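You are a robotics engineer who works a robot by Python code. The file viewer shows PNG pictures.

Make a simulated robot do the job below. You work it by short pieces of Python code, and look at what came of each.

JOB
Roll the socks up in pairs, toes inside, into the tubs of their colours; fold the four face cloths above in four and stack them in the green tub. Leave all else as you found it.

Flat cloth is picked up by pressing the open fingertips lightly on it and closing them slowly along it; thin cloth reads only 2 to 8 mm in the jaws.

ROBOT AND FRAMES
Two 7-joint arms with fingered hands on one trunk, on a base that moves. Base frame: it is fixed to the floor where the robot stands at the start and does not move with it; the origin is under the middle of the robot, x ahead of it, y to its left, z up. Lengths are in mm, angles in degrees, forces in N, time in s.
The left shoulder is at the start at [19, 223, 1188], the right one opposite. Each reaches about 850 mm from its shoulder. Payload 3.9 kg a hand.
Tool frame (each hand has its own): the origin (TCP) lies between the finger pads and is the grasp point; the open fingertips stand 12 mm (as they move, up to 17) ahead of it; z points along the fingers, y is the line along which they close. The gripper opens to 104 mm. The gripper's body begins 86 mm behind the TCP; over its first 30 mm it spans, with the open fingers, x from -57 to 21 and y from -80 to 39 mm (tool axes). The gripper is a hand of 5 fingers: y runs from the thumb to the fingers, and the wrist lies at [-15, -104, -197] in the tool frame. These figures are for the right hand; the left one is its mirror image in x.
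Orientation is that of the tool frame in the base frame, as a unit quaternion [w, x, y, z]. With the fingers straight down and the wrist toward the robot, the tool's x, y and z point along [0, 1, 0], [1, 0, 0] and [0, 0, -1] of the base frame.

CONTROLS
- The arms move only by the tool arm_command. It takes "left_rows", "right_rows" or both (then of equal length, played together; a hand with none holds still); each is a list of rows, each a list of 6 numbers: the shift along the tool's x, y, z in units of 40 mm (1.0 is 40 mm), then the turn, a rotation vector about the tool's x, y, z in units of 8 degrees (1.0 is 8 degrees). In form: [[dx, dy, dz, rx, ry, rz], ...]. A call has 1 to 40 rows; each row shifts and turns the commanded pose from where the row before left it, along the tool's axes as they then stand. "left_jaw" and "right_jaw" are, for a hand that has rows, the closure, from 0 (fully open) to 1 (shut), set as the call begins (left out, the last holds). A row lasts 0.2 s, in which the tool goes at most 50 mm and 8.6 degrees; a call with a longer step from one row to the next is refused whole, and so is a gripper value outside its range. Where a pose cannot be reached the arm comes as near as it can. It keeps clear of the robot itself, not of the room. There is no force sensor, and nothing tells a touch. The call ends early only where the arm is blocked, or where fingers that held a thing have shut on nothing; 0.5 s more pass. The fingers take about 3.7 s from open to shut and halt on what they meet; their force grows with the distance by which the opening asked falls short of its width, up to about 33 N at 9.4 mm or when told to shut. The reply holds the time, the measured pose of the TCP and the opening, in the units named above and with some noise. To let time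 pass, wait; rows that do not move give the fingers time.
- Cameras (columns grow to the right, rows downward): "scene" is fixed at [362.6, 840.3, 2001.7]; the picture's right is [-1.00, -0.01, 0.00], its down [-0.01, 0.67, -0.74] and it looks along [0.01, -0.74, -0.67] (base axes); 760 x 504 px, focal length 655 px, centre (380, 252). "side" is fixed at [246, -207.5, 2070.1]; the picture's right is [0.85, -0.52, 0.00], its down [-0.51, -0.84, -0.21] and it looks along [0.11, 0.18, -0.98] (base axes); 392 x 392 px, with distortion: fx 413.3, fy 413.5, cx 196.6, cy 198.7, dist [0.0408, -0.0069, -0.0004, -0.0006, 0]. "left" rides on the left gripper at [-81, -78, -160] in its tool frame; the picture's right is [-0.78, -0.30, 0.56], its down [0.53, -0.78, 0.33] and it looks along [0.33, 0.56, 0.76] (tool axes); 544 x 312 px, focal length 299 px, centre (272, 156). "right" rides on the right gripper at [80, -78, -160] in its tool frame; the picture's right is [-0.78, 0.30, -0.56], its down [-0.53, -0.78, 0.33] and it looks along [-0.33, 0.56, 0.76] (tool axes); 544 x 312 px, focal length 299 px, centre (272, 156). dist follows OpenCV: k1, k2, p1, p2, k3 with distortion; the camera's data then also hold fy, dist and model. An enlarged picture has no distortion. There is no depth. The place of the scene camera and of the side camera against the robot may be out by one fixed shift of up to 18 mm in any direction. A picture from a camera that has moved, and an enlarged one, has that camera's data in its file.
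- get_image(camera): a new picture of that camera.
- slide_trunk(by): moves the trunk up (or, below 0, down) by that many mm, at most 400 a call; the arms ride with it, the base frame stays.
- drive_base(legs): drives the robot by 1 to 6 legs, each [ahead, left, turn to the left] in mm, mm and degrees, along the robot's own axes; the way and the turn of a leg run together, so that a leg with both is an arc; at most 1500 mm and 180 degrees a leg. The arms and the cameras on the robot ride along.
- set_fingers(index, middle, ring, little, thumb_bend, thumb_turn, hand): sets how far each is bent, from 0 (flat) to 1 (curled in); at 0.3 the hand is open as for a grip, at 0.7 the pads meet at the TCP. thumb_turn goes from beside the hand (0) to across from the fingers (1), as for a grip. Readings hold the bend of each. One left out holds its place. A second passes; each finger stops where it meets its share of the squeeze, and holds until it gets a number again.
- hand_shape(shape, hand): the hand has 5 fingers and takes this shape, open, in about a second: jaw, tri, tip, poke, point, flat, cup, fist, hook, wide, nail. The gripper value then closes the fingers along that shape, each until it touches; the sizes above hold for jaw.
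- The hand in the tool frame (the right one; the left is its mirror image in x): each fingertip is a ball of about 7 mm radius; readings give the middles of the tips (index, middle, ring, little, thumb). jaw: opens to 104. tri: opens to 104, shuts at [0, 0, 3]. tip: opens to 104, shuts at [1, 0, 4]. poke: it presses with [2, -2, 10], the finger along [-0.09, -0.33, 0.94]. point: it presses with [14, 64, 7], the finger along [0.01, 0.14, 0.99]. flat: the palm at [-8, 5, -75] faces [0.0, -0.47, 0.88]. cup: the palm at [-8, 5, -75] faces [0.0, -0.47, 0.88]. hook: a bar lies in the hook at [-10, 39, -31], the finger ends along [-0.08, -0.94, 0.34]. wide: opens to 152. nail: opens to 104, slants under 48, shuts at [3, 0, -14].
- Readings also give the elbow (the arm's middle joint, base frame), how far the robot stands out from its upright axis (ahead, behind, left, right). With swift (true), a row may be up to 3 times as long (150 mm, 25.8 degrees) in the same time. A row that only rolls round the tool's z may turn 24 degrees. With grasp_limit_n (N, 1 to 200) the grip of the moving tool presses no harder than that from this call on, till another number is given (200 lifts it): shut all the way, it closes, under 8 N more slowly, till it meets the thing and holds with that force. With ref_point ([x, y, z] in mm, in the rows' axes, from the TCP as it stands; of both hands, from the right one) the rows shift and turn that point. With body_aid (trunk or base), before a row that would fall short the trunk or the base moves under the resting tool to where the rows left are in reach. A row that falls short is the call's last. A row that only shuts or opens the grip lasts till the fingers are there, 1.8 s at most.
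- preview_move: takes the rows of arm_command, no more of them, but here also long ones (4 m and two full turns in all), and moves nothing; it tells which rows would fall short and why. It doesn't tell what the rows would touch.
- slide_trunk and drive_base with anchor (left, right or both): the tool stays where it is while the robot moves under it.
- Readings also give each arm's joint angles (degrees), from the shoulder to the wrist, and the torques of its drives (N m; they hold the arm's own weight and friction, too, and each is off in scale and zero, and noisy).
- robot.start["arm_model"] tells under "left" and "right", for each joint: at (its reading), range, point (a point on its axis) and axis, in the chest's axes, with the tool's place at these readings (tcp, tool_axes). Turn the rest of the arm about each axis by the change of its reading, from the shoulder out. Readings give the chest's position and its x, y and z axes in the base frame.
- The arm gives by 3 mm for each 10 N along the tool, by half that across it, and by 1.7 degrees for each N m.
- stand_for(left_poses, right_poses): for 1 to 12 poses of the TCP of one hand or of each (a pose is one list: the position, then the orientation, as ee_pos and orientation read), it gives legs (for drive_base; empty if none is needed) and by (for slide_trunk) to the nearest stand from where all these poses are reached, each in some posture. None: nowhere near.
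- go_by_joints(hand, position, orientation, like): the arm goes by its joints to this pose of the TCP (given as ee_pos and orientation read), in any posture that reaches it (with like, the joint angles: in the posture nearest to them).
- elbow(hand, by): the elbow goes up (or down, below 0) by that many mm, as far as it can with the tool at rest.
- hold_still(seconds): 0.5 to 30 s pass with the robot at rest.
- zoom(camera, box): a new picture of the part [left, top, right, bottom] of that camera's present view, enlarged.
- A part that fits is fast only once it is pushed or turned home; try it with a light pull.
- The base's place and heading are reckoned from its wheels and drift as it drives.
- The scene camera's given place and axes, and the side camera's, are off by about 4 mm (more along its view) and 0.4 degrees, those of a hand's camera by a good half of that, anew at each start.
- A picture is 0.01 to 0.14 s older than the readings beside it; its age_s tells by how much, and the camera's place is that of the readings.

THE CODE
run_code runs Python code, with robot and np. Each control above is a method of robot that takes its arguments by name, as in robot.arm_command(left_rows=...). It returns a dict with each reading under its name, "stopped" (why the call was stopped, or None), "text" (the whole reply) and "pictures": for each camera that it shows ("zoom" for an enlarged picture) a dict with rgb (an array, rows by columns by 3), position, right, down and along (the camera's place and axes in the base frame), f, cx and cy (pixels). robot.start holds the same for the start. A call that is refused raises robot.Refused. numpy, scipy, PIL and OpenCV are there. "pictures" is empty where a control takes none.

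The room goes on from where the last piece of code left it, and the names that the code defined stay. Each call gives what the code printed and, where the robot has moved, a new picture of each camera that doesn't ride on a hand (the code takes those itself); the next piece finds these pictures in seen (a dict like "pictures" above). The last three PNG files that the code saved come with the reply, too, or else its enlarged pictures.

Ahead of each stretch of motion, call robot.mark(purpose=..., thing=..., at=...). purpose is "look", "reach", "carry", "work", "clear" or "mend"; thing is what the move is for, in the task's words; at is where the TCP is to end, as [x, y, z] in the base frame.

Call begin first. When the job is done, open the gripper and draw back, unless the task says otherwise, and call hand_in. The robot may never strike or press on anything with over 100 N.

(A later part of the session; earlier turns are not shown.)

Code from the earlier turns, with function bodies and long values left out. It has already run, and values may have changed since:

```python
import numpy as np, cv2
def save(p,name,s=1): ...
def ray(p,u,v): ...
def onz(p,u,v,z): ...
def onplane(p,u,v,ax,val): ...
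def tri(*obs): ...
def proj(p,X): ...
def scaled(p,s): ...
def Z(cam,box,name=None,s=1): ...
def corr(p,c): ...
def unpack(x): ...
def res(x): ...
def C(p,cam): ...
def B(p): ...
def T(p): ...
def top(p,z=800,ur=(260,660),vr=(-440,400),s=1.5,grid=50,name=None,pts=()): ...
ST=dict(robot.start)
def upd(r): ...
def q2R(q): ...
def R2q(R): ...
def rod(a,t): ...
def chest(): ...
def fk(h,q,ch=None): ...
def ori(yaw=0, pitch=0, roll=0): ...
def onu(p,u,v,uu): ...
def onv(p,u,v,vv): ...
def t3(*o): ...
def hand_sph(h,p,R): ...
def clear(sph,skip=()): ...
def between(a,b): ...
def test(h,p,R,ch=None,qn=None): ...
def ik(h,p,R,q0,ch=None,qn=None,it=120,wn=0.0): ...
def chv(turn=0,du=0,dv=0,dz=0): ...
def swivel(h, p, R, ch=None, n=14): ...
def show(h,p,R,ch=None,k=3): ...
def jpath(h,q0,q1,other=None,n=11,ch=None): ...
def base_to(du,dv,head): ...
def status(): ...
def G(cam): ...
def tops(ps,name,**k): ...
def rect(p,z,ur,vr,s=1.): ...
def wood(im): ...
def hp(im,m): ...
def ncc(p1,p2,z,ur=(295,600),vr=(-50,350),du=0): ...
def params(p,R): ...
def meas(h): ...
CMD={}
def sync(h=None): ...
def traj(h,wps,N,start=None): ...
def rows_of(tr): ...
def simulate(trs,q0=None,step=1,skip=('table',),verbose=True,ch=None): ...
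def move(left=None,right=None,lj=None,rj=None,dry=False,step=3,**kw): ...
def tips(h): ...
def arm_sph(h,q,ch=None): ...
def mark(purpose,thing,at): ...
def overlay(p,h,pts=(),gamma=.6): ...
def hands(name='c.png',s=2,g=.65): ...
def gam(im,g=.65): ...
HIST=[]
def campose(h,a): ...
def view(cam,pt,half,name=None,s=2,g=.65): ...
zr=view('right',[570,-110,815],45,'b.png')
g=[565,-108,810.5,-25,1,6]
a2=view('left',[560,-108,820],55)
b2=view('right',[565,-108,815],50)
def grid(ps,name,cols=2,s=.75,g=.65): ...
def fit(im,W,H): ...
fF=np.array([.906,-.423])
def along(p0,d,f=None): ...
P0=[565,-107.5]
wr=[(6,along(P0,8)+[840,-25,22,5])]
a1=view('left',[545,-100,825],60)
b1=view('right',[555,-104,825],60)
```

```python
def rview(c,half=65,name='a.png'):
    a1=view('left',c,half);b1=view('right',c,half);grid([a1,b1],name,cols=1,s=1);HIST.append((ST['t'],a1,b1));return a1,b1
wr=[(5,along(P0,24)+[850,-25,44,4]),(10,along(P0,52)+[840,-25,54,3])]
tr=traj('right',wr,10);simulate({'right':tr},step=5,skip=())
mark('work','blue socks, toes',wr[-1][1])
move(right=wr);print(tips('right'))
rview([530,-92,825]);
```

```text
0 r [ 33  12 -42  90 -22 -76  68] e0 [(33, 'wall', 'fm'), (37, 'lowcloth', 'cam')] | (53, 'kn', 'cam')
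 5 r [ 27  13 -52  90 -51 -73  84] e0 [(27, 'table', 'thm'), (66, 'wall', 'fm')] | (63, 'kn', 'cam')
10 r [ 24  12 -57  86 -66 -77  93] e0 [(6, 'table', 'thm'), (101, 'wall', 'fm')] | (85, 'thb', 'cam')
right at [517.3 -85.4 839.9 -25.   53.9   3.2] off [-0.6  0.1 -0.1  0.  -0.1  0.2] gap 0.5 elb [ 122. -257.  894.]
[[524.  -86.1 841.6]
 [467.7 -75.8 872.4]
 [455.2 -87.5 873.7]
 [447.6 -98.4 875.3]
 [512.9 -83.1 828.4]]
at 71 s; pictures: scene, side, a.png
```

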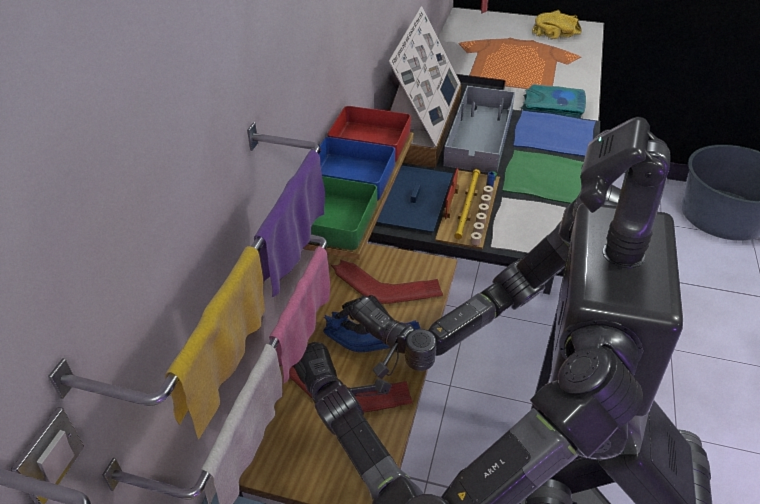

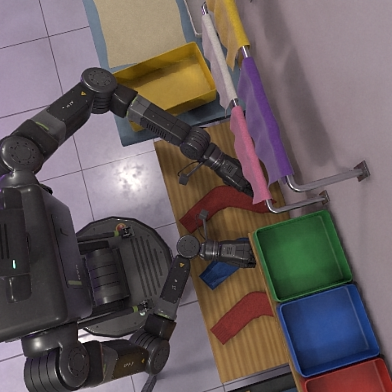

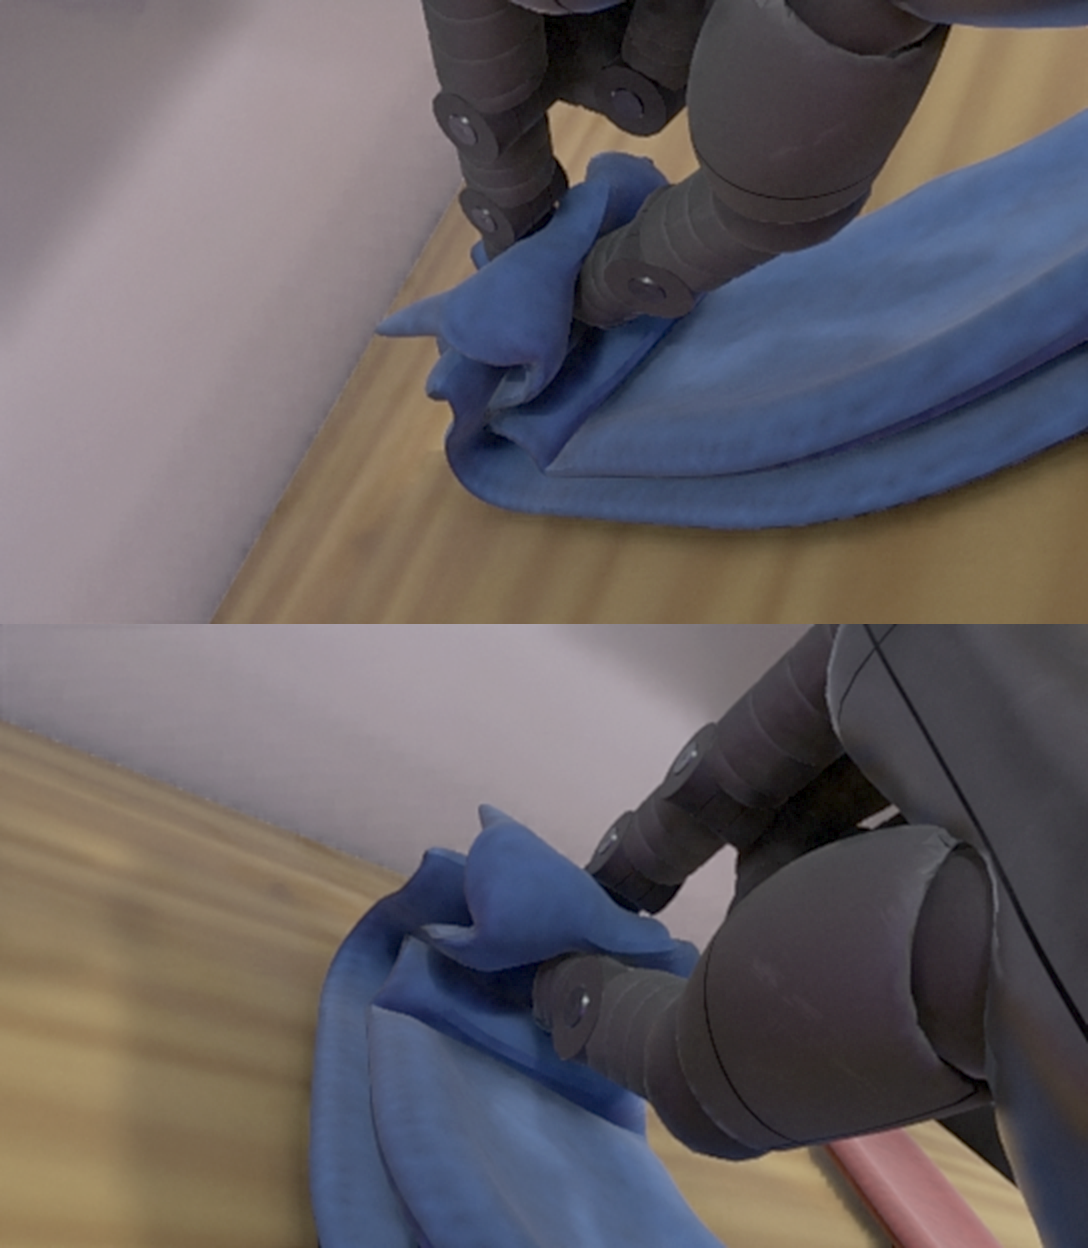

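```python
wr=[(6,along(P0,78)+[829,-24,44,3])]
mark('work','blue socks, toes',wr[-1][1])
move(right=wr);print(tips('right'))
rview([510,-85,820],name='a.png');
```

```text
right at [494.3 -75.1 829.9 -23.8  43.8   2.8] off [ 0.  -0.6  0.9  0.2 -0.2 -0.2] gap 0.5 elb [ 109. -256.  888.]
[[501.  -75.3 829.6]
 [450.6 -68.8 870.5]
 [438.6 -80.8 873. ]
 [431.5 -92.  875. ]
 [488.2 -72.1 819.4]]
at 72 s; pictures: scene, side, a.png
```

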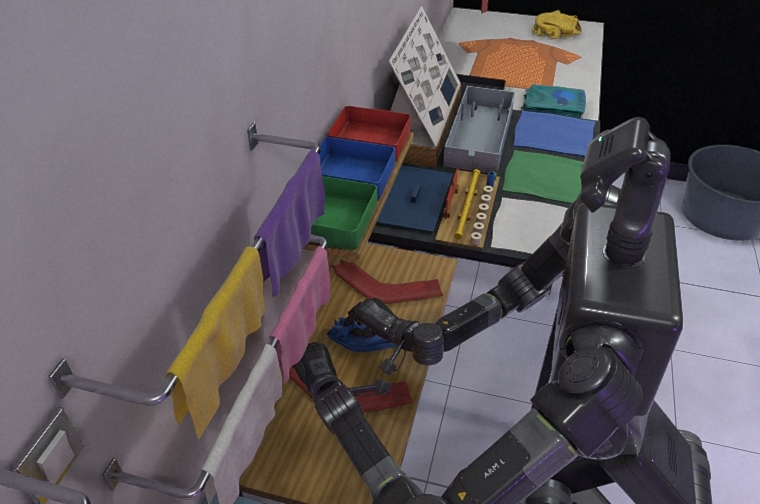

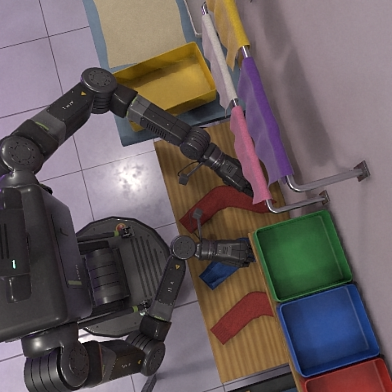

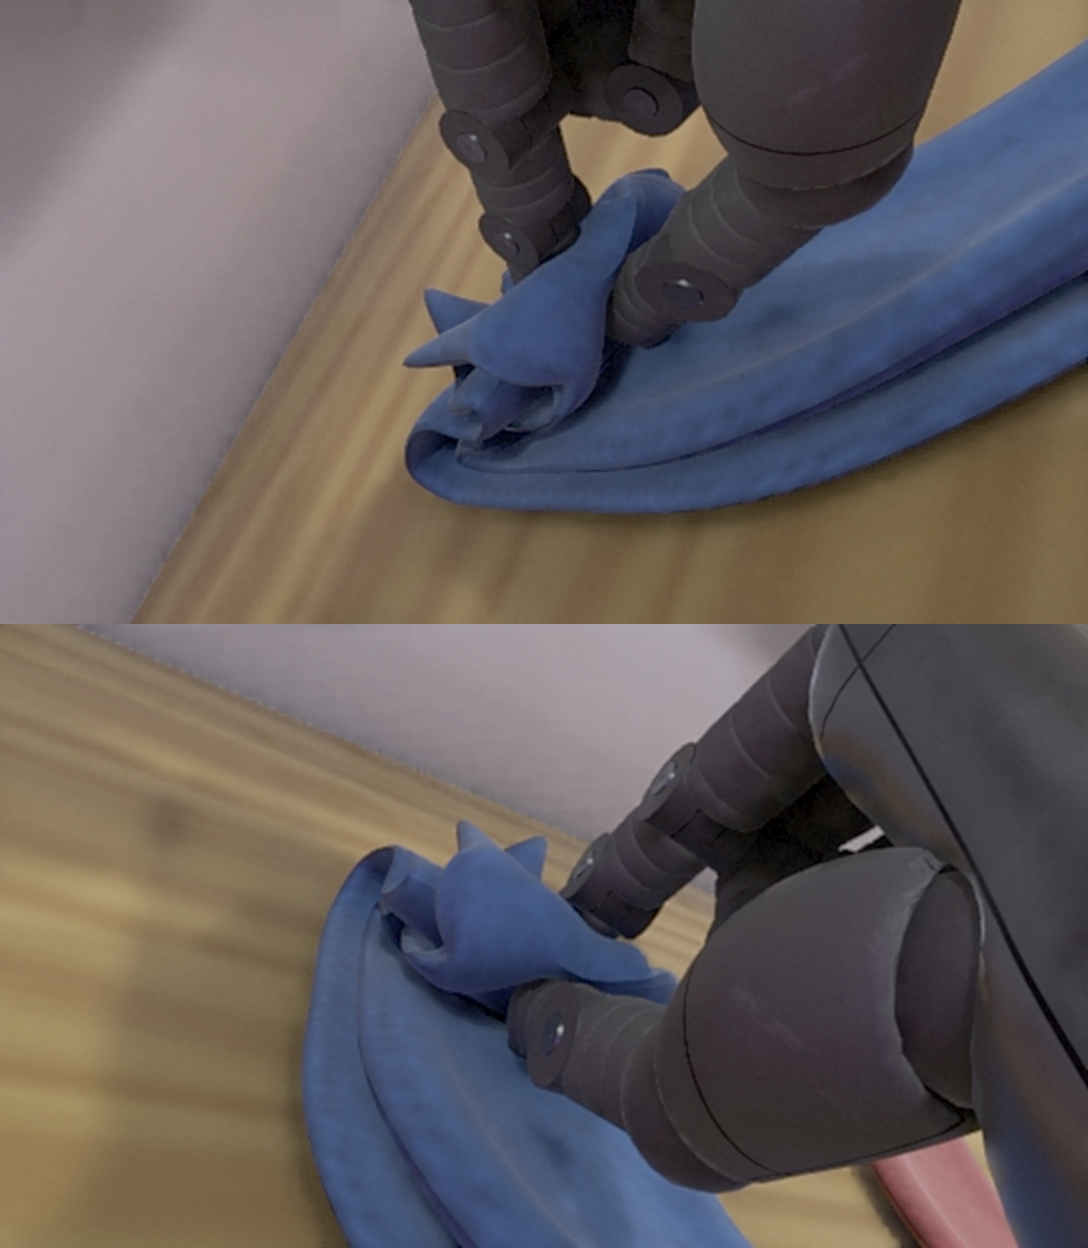

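```python
wr=[(3,along(P0,80)+[835,-24,42,3]),(8,along(P0,102)+[848,-24,36,3]),(12,along(P0,92)+[868,-24,24,3])]
mark('clear','blue socks, toes',wr[-1][1])
move(right=wr,rj=0.74);print(tips('right'))
rview([510,-85,820],name='a.png');
```

```text
right at [481.5 -68.7 868.2 -23.7  24.    2.9] off [-0.2 -0.1  0.2  0.3  0.  -0.1] gap 27.8 elb [ 131. -240.  896.]
[[501.  -76.8 872.4]
 [455.9 -70.  909.3]
 [444.  -83.1 914.2]
 [436.8 -92.1 919.9]
 [465.1 -61.3 857.1]]
at 75 s; pictures: scene, side, a.png
```

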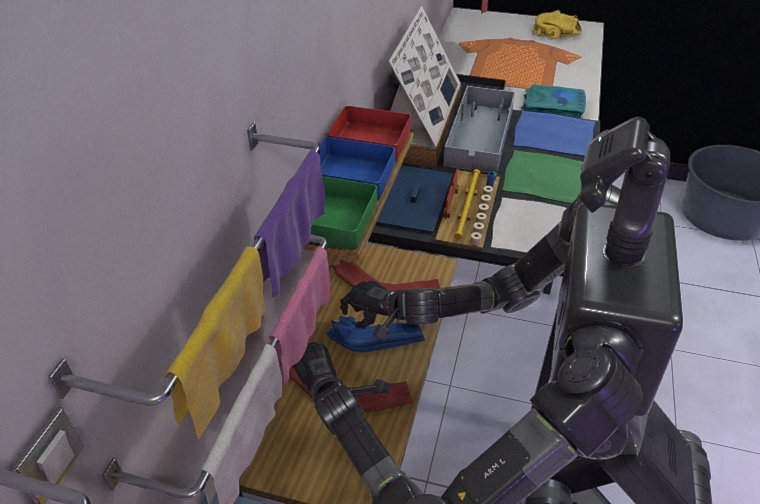

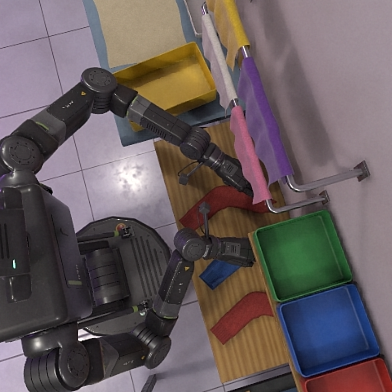

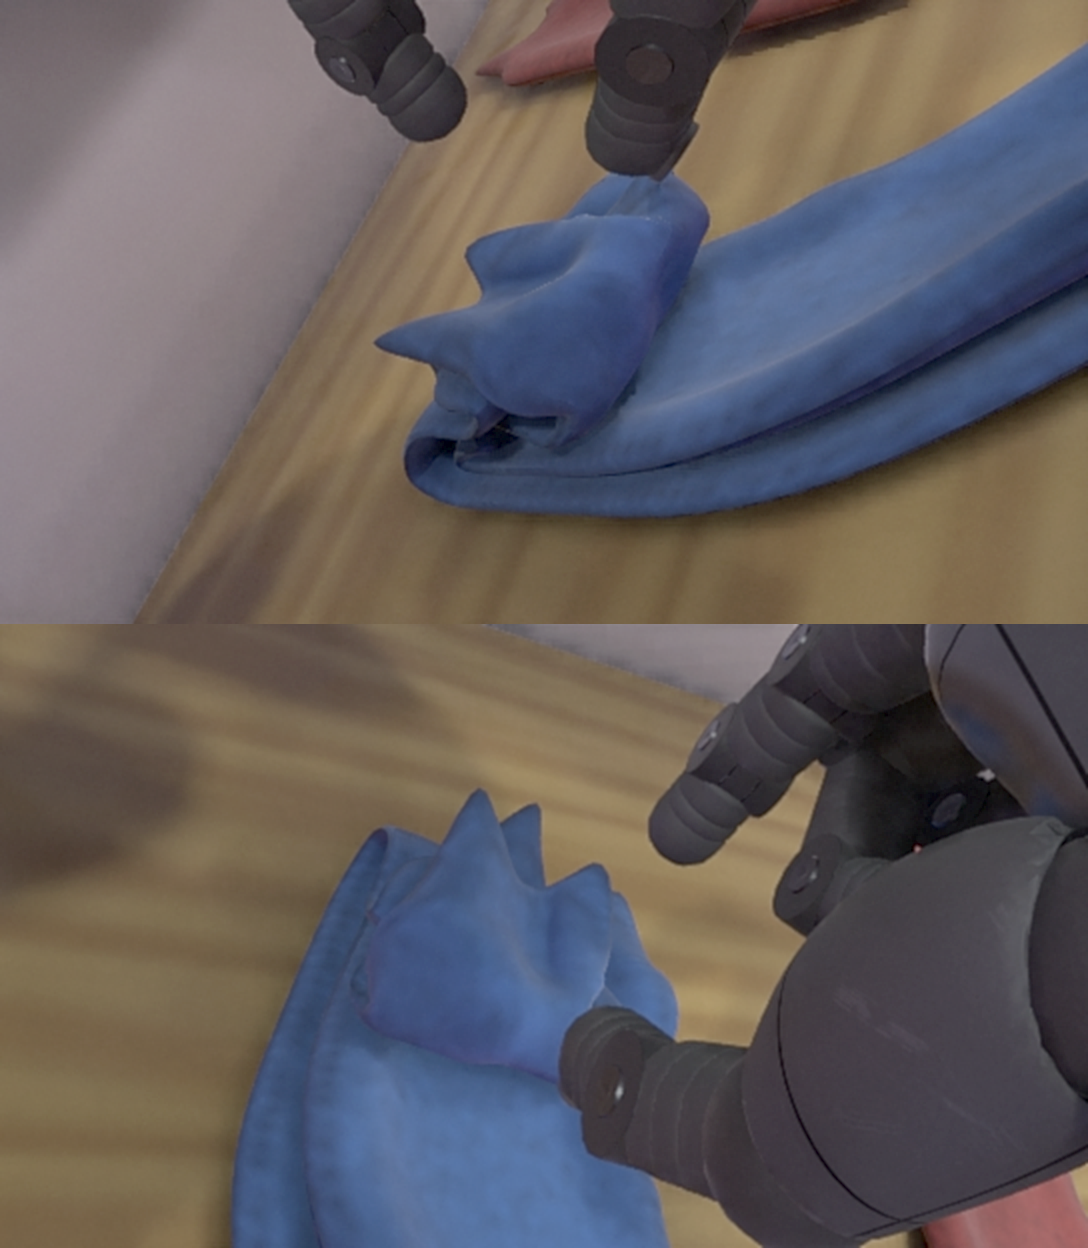

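```python
t_,a1,b1=HIST[-1]
print('top L horn',t3((a1,373,343),(b1,481,789-624)))
print('top R horn',t3((a1,467,245),(b1,600,863-624)))
print('fold left',t3((a1,410,450),(b1,381,828-624)))
print('ridge left',t3((a1,560,445),(b1,362,1005-624)))
print('ridge right',t3((a1,708,215),(b1,675,1020-624)))
sc=C(Z('scene',[310,290,440,376],s=1.4),'scene');save(gam(sc['rgb'],.8),'a.png')
print('lowL horn',T(onz(b1,535,803-624,826)))
tops([b1,sc],'b.png',z=822,ur=(420,580),vr=(-160,0),s=4,grid=20)
```

```text
top L horn (array([525., -58., 844.]), [0.6, 0.6])
top R horn (array([514., -84., 842.]), [0.4, 0.4])
fold left (array([528., -48., 823.]), [0.3, 0.3])
ridge left (array([494., -43., 816.]), [1.8, 1.8])
ridge right (array([ 499., -131.,  804.]), [4.1, 4.1])
lowL horn [541.59855636 -85.84925844 826.        ]
at 75 s; pictures: a.png, b.png
```

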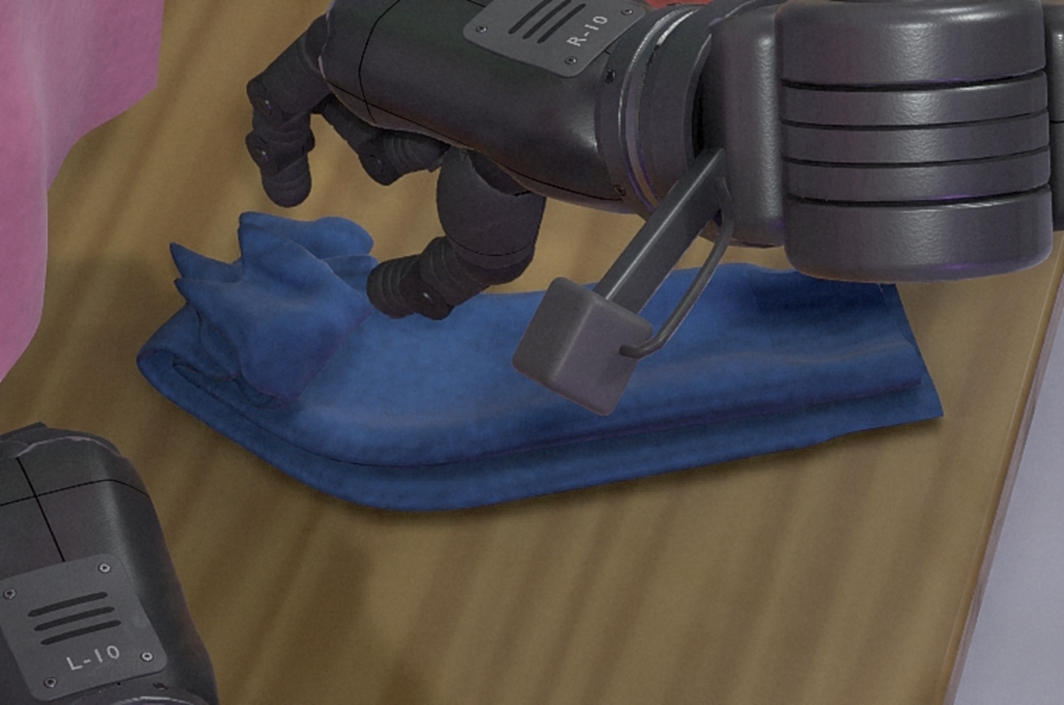

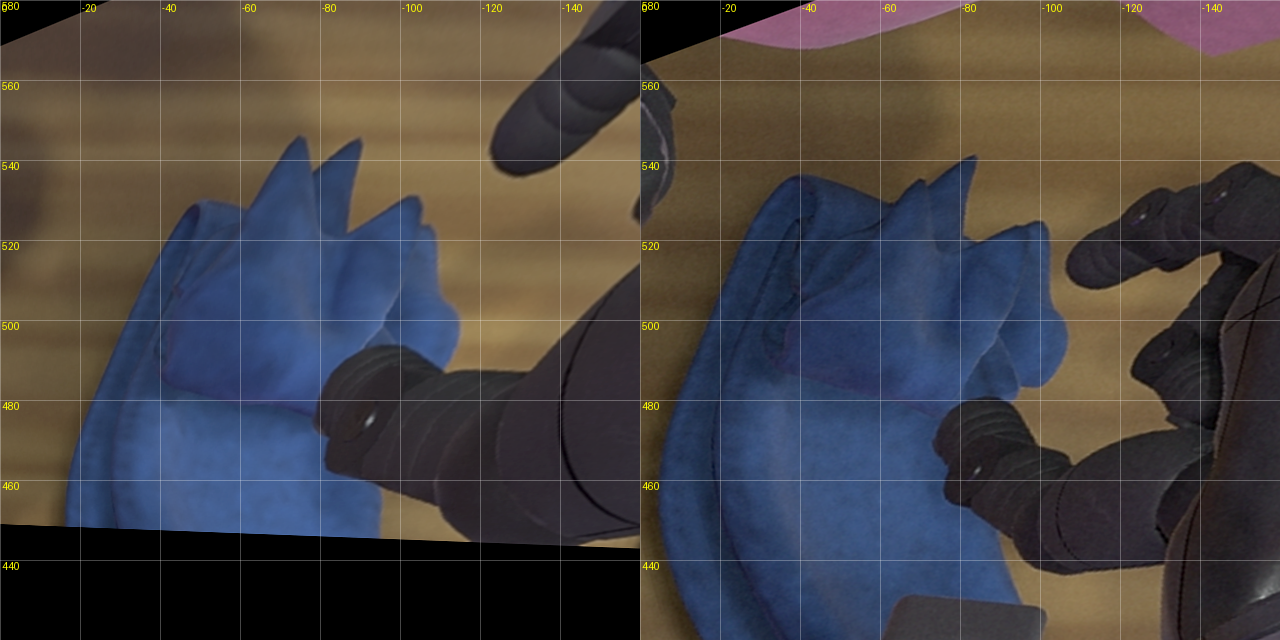

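```python
print('lowL horn',t3((sc,174,243),(b1,535,803-624)))
print('top L',t3((sc,176,280),(b1,481,789-624),(a1,373,343)))
print('notch',t3((sc,228,266),(b1,546,886-624)))
print('R horn',t3((sc,242,213),(b1,603,865-624)),t3((sc,242,213),(b1,620,895-624)))
print('low right edge',t3((sc,368,235),(b1,676,1005-624)))
print('ridge front',t3((sc,330,355),(b1,450,1062-624)),t3((a1,640,380),(sc,300,385)))
```

```text
lowL horn (array([539., -82., 828.]), [1.9, 1.9])
top L (array([527., -58., 842.]), [3.3, 1.7, 1.9])
notch (array([524., -86., 818.]), [2.7, 2.7])
R horn (array([521., -93., 832.]), [1.0, 1.0]) (array([ 526., -108.,  817.]), [2.6, 2.6])
low right edge (array([477., -83., 849.]), [2.8, 2.8])
ridge front (array([486., -64., 810.]), [0.4, 0.4]) (array([486., -50., 816.]), [4.8, 4.8])
at 75 s; pictures: none, as the robot has not moved
```

```python
f30=np.array([np.cos(np.radians(-30)),np.sin(np.radians(-30))])
I0=np.array([548,-104.])
def tcp_for_index(pt,half,z,yaw=-30,pitch=3,roll=6):
    R=T(ori(yaw,pitch,roll).T).T;p=np.array([pt[0],pt[1],z])-R@np.array([0,half,3.7]);return list(p)+[yaw,pitch,roll]
w1=tcp_for_index(I0,44,850,pitch=10);w2=tcp_for_index(I0,44,820)
wr=[(8,w1),(12,w2)]
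simulate({'right':traj('right',wr,12)},step=4)
mark('mend','blue socks, toes',w2)
move(right=wr,rj=0.28);print(tips('right'))
rview([510,-80,825],name='a.png');
```

```text
0 r [ 25   9 -45 105 -32 -88  64] e0 [(83, 'lowcloth', 'palm'), (86, 'shelf', 'heel')] | (67, 'cam', 'cam')
 4 r [ 27   7 -41 102 -27 -89  63] e0 [(67, 'lowcloth', 'cam'), (75, 'shelf', 'flange')] | (78, 'palm', 'cam')
 8 r [ 29   6 -35  97 -19 -90  62] e0 [(29, 'lowcloth', 'cam'), (47, 'shelf', 'wrist')] | (69, 'kn', 'cam')
12 r [ 30   5 -32  92 -14 -89  61] e0 [(16, 'lowcloth', 'cam'), (40, 'shelf', 'wrist')] | (61, 'kn', 'cam')
right at [509.4 -83.1 821.4 -29.9   3.    5.7] off [-0.2 -0.9  0.   0.1 -0.  -0.3] gap 76.3 elb [ 171. -243.  920.]
[[ 547.8 -104.8  820.4]
 [ 496.8  -91.8  867.4]
 [ 485.3 -104.8  873.1]
 [ 478.9 -114.4  879. ]
 [ 470.2  -60.3  816. ]]
at 78 s; pictures: scene, side, a.png
```

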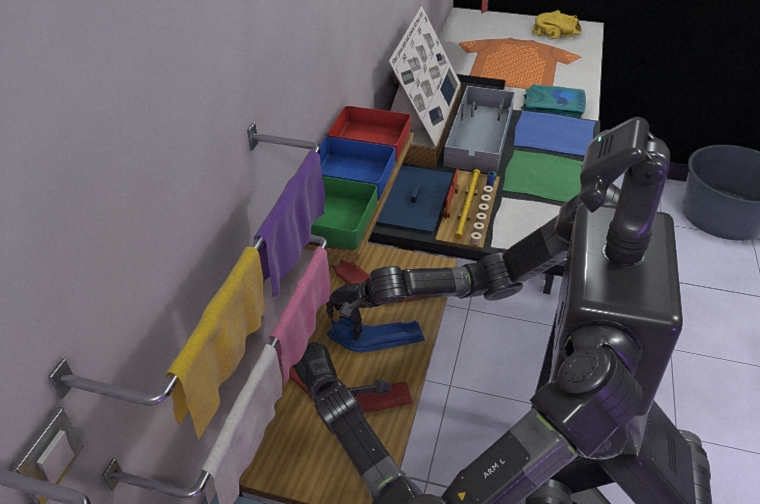

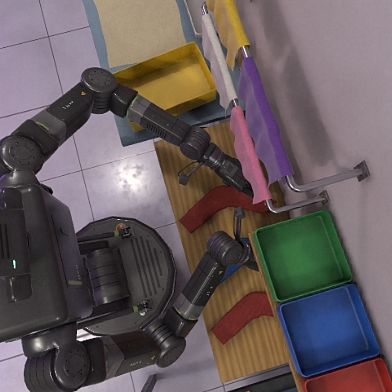

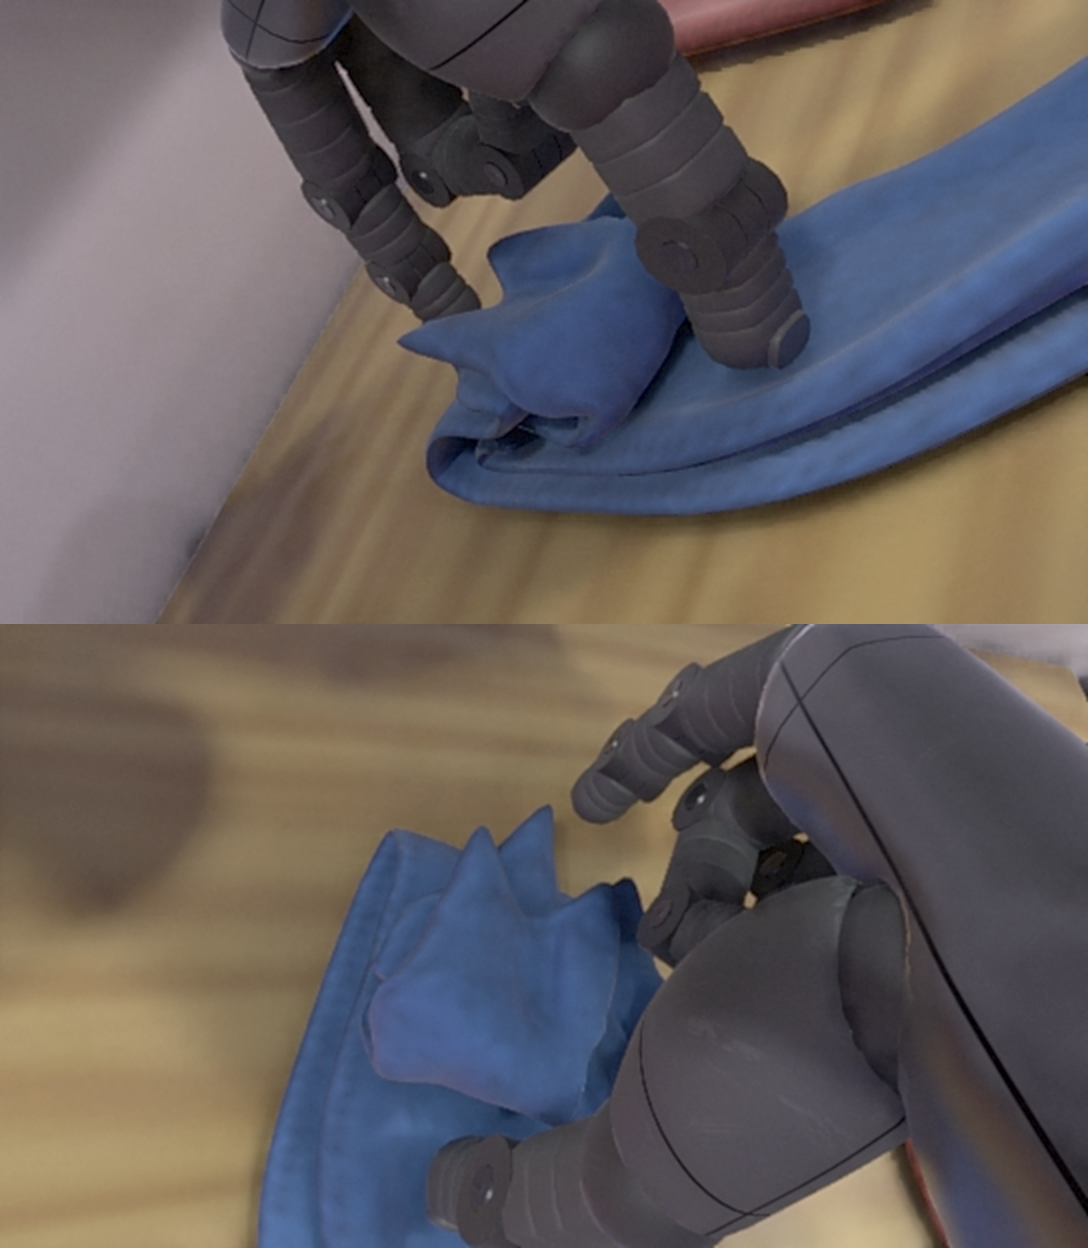

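```python
t_,a2,b2=HIST[-1]
print('lowL',t3((b1,535,179),(b2,549,181)),'topL',t3((b1,481,165),(b2,482,203)),'topR',t3((b1,600,239),(b2,604,258)),'lowR',t3((b1,620,271),(b2,630,255)),'fold L',t3((b1,381,204),(b2,392,206)))
print('low notch',[T(onz(b2,562,270,z)).round() for z in (818,824,830)])
```

```text
lowL (array([539., -84., 829.]), [0.5, 0.5]) topL (array([528., -61., 840.]), [0.1, 0.1]) topR (array([518., -89., 837.]), [0.2, 0.2]) lowR (array([ 524., -109.,  820.]), [0.1, 0.1]) fold L (array([540., -55., 810.]), [0.5, 0.5])
low notch [array([522., -91., 818.]), array([520., -87., 824.]), array([518., -83., 830.])]
at 78 s; pictures: none, as the robot has not moved
```

```python
c0=CMD['right'].copy()
def al(d,z,f=f30,c=None,o=None):
    c=c0 if c is None else c;return [c[0]-d*f[0],c[1]-d*f[1],z]+list(c[3:] if o is None else o)
wr=[(2,al(5,818,o=[-30,1,6])),(5,al(14,818,o=[-30,1,6]))]
mark('mend','blue socks, toes',wr[-1][1])
move(right=wr,rj=0.54,grasp_limit_n=10);print(tips('right'))
a1=view('left',[510,-80,828],55);b1=view('right',[510,-80,828],55)
wr=[(3,al(15,832,o=[-30,2,6])),(6,al(18,839,o=[-30,3,6]))]
move(right=wr,rj=0.72);print(tips('right'))
a2=view('left',[510,-80,828],55);b2=view('right',[510,-80,828],55);grid([a1,b1,a2,b2],'a.png')
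```

```text
right at [497.5 -76.1 818.1 -29.9   1.    5.9] off [ 0.1 -0.8  0.1  0.1 -0.  -0.1] gap 44.9 elb [ 167. -240.  916.]
[[ 522.3  -89.5  814.5]
 [ 487.   -85.4  864.7]
 [ 474.9  -98.9  870. ]
 [ 468.7 -108.6  875.9]
 [ 471.4  -60.9  814.9]]
right at [494.4 -73.5 838.8 -29.9   2.7   6. ] off [ 0.4 -0.3 -0.2  0.1 -0.3 -0. ] gap 20.2 elb [ 170. -239.  918.]
[[ 504.5  -78.   837. ]
 [ 481.6  -82.9  891.9]
 [ 469.2  -95.   896. ]
 [ 463.4 -105.3  901.3]
 [ 483.9  -67.4  837.7]]
at 81 s; pictures: scene, side, a.png
```

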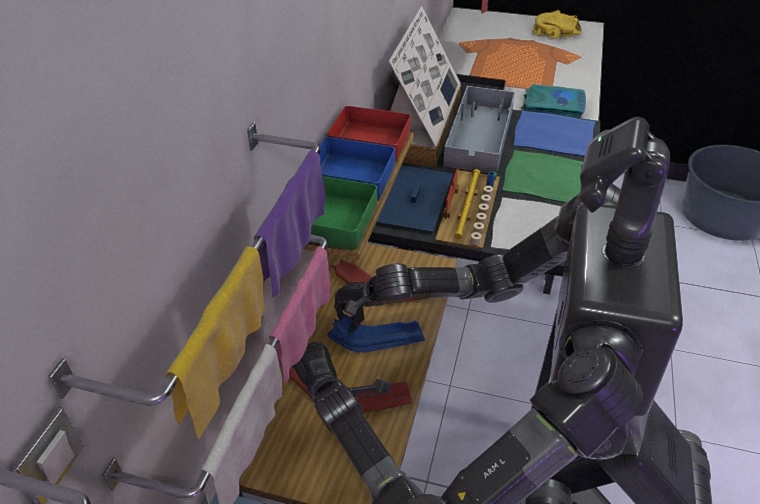

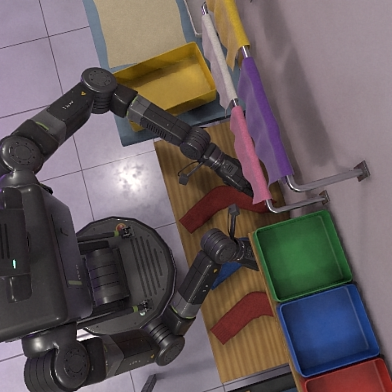

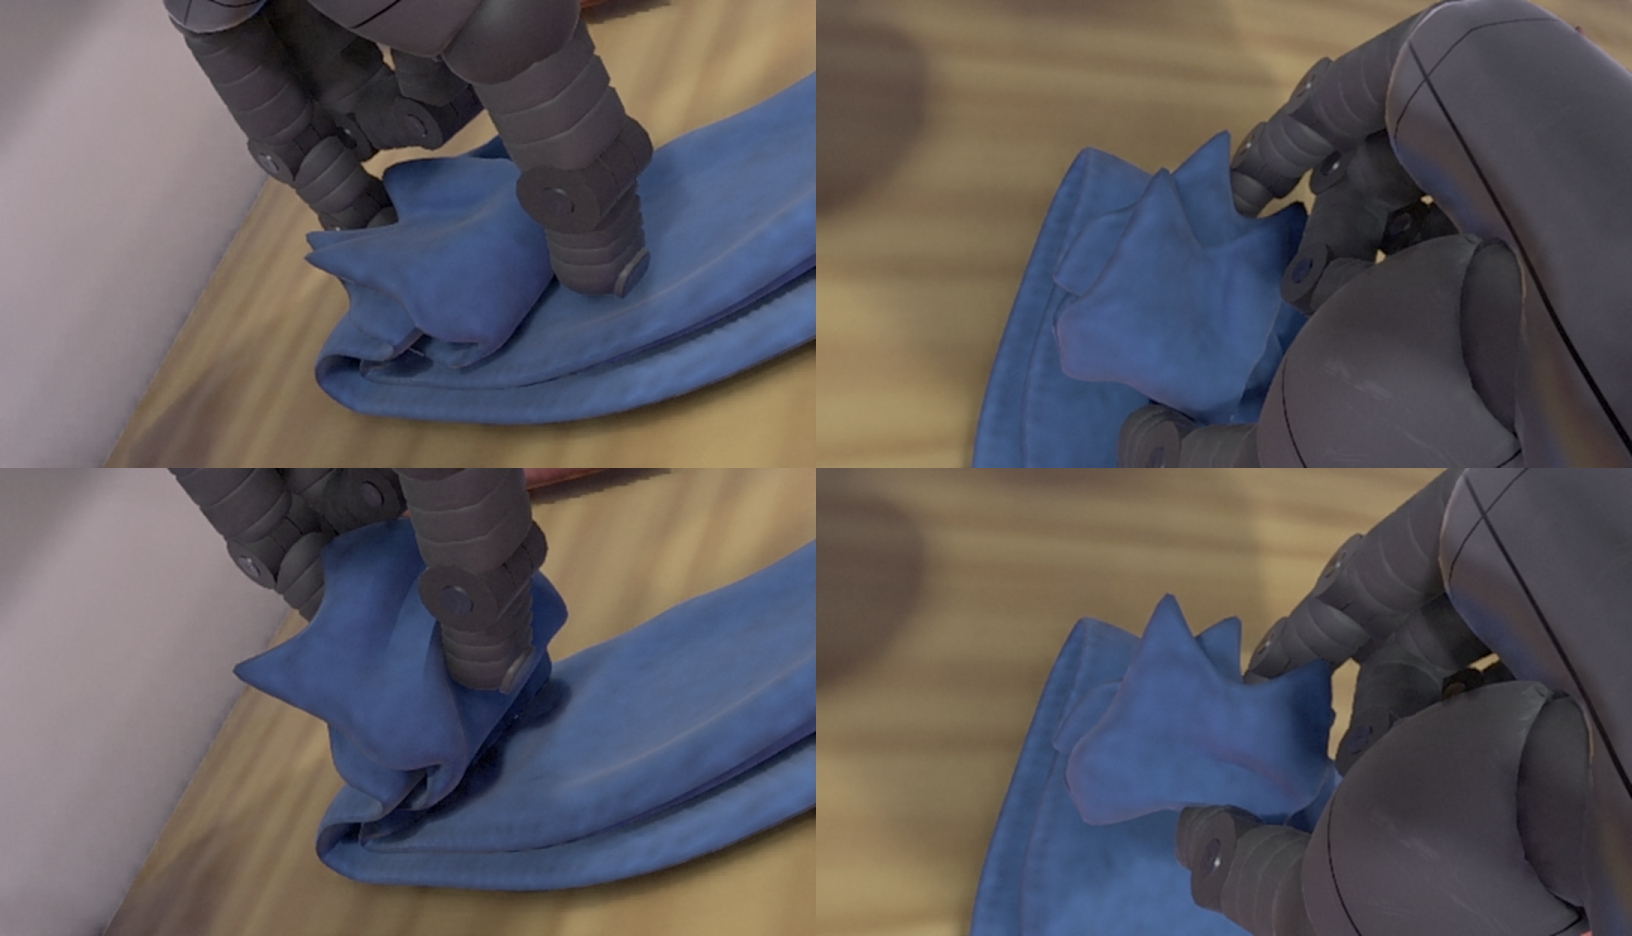

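```python
wr=[(3,al(22,845,o=[-30,4,6])),(7,al(22,845,o=[-30,4,6]))]
mark('mend','blue socks, toes',wr[-1][1])
move(right=wr,rj=1,grasp_limit_n=7);print(tips('right'))
rview([505,-78,835],55);
```

```text
right at [491.2 -71.7 845.1 -29.9   4.1   5.8] off [ 0.7 -0.4  0.1  0.1  0.1 -0.2] gap 0.0 elb [ 169. -239.  917.]
[[ 497.3  -73.1  840.6]
 [ 477.9  -80.4  894.1]
 [ 465.7  -93.5  902.2]
 [ 459.8 -102.8  906.5]
 [ 484.1  -66.8  840.4]]
at 83 s; pictures: scene, side, a.png
```

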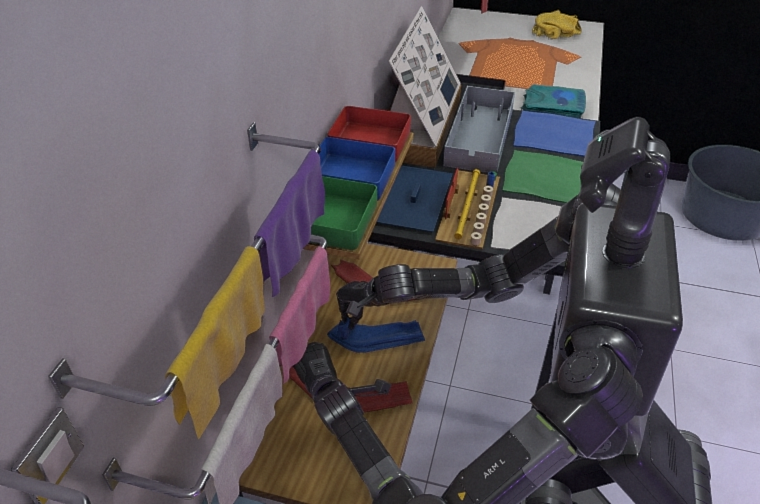

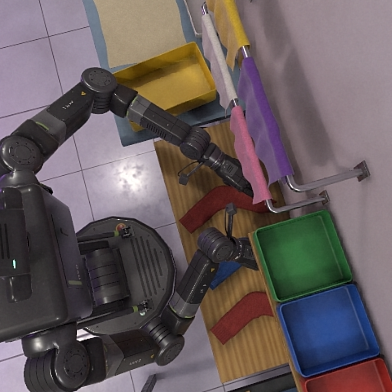

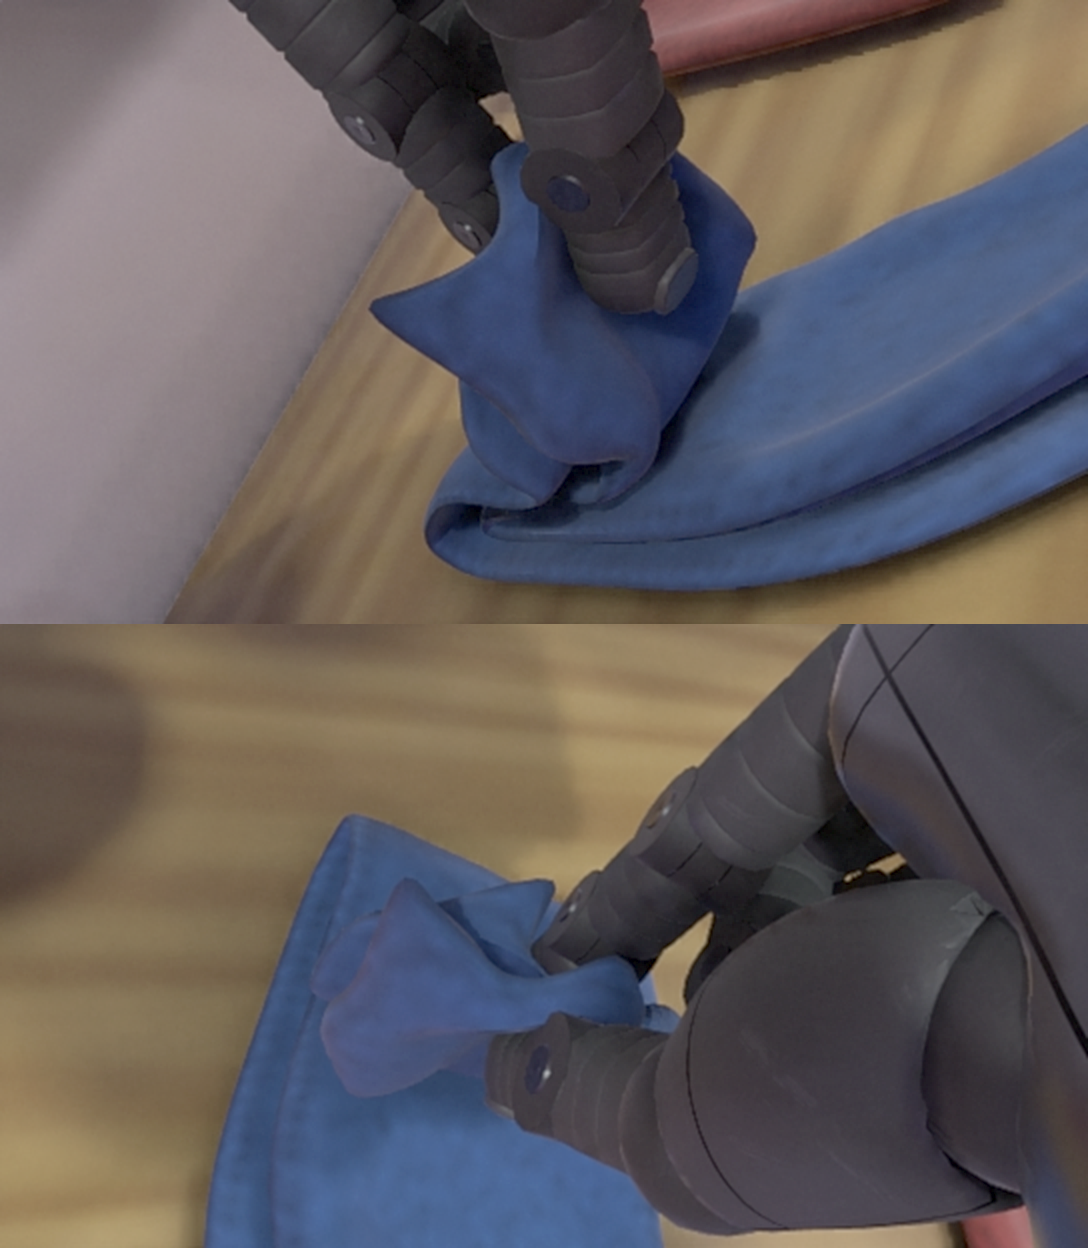

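```python
wr=[(5,[520,-85,872,-28,22,6]),(10,[565,-106,856,-26,22,6]),(14,[588,-117,830,-25,18,6])]
simulate({'right':traj('right',wr,14)},step=3)
mark('mend','blue socks, toes',wr[-1][1])
move(right=wr);print(tips('right'))
rview([560,-100,820],65);
```

```text
0 r [ 33   9 -39  98 -10 -96  67] e0 [(32, 'lowcloth', 'cam'), (43, 'shelf', 'wrist')] | (76, 'kn', 'cam')
 3 r [ 32  11 -44 100 -19 -92  69] e0 [(49, 'lowcloth', 'cam'), (61, 'shelf', 'flange')] | (77, 'kn', 'cam')
 6 r [ 34  13 -46  98 -22 -87  70] e0 [(43, 'lowcloth', 'cam'), (60, 'shelf', 'flange')] | (71, 'kn', 'cam')
 9 r [ 36  14 -45  92 -20 -80  70] e0 [(22, 'lowcloth', 'cam'), (34, 'wall', 'fm')] | (61, 'kn', 'cam')
12 r [ 37  14 -44  86 -16 -75  70] e0 [(9, 'wall', 'fm'), (17, 'lowcloth', 'cam')] | (59, 'kn', 'cam')
14 r [ 38  14 -43  82 -14 -72  69] e0 [(0, 'wall', 'fm'), (22, 'lowcloth', 'cam')] | (56, 'fm', 'cam')
right at [ 588.4 -117.3  830.2  -25.1   17.9    6. ] off [ 0.4 -0.3  0.2 -0.1 -0.1  0. ] gap 0.0 elb [ 191. -265.  938.]
[[ 595.4 -118.5  827.2]
 [ 564.6 -122.5  884.2]
 [ 553.9 -136.7  888.3]
 [ 547.1 -147.   891. ]
 [ 582.1 -113.5  823.6]]
at 87 s; pictures: scene, side, a.png
```

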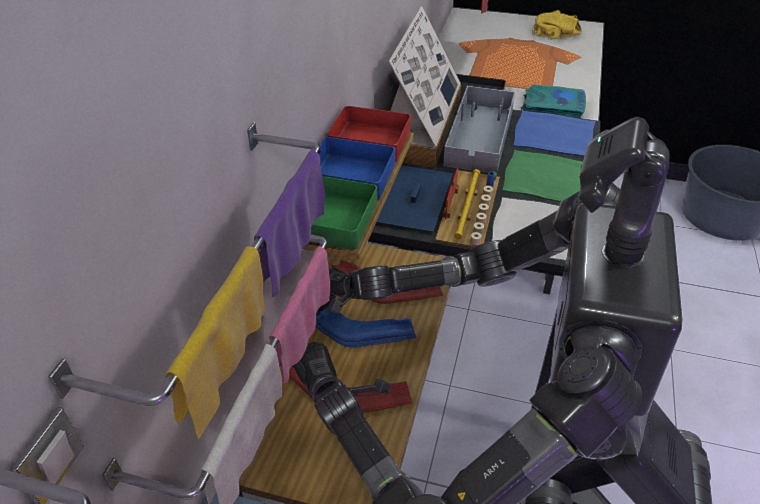

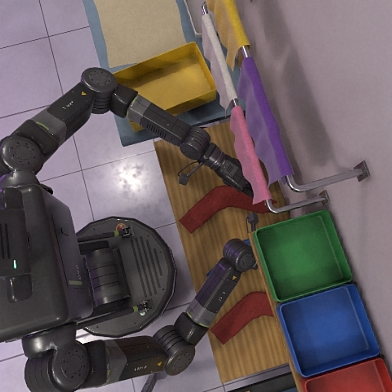

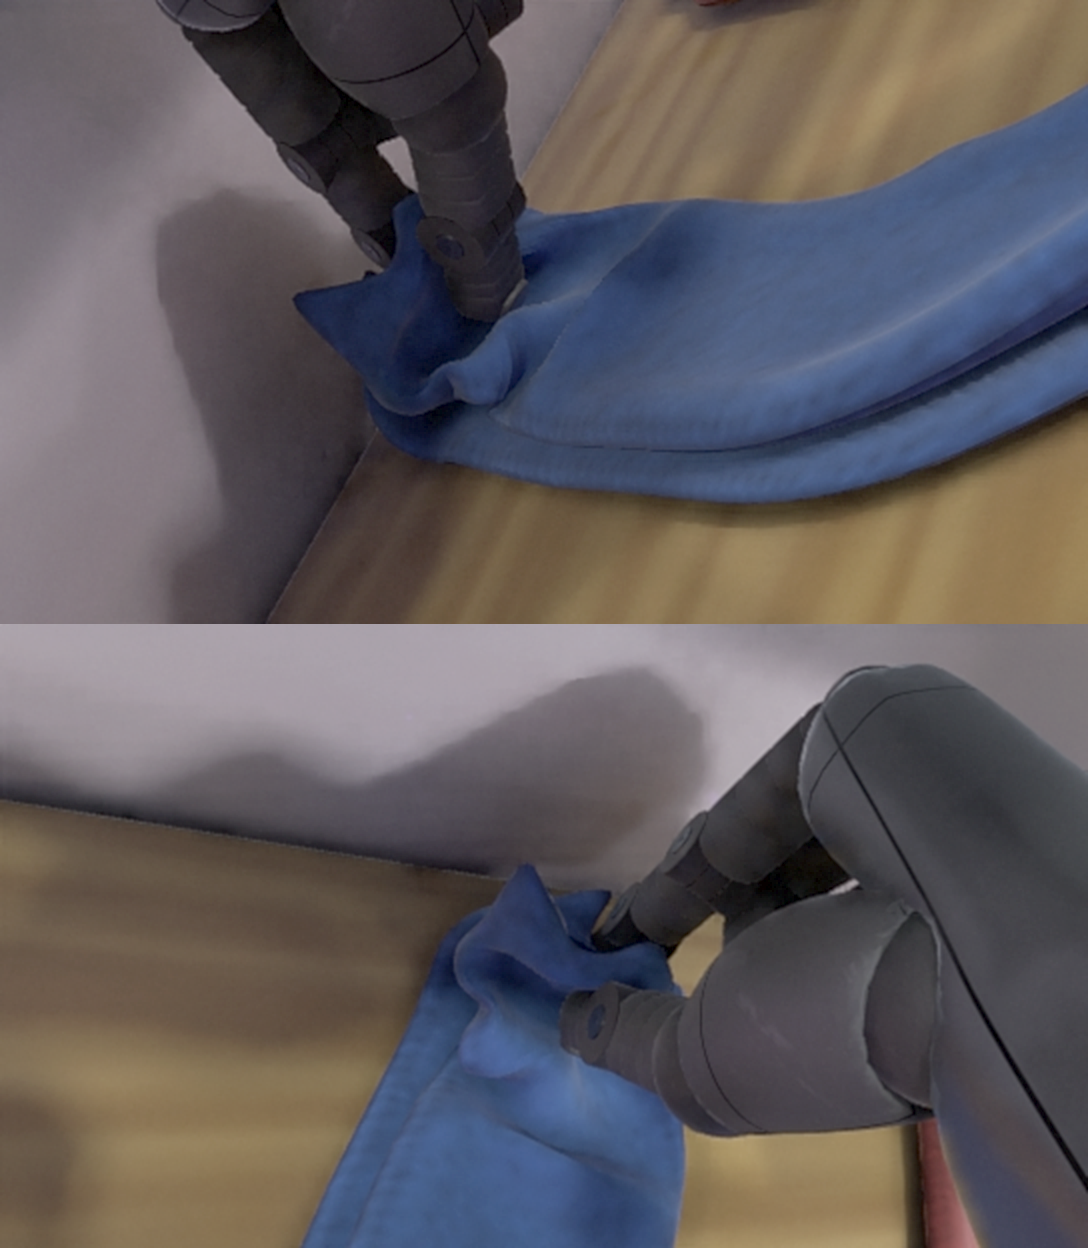

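```python
c0=CMD['right'].copy()
wr=[(5,al(20,840,fF,o=[-25,42,4])),(10,al(50,829,fF,o=[-25,47,3]))]
simulate({'right':traj('right',wr,10)},step=5,skip=())
mark('work','blue socks, toes',wr[-1][1])
move(right=wr);print(tips('right'))
rview([550,-100,820],60);
```

```text
0 r [ 38  13 -42  83 -14 -72  68] e0 [(0, 'wall', 'fm'), (22, 'lowcloth', 'cam')] | (56, 'fm', 'cam')
 5 r [ 31  14 -52  85 -46 -71  85] e0 [(19, 'table', 'thm'), (38, 'wall', 'fm')] | (49, 'kn', 'cam')
10 r [ 28  13 -56  85 -55 -74  90] e0 [(3, 'table', 'thm'), (69, 'wall', 'fm')] | (72, 'kn', 'cam')
right at [543.2 -96.1 828.5 -25.1  46.9   3.1] off [ 0.5 -0.2 -0.5 -0.1 -0.1  0.1] gap 0.0 elb [ 142. -260.  904.]
[[ 550.7  -97.8  829.2]
 [ 498.6  -88.4  866.8]
 [ 486.1 -101.4  869.1]
 [ 477.9 -110.9  871. ]
 [ 540.6  -94.3  819.1]]
at 89 s; pictures: scene, side, a.png
```

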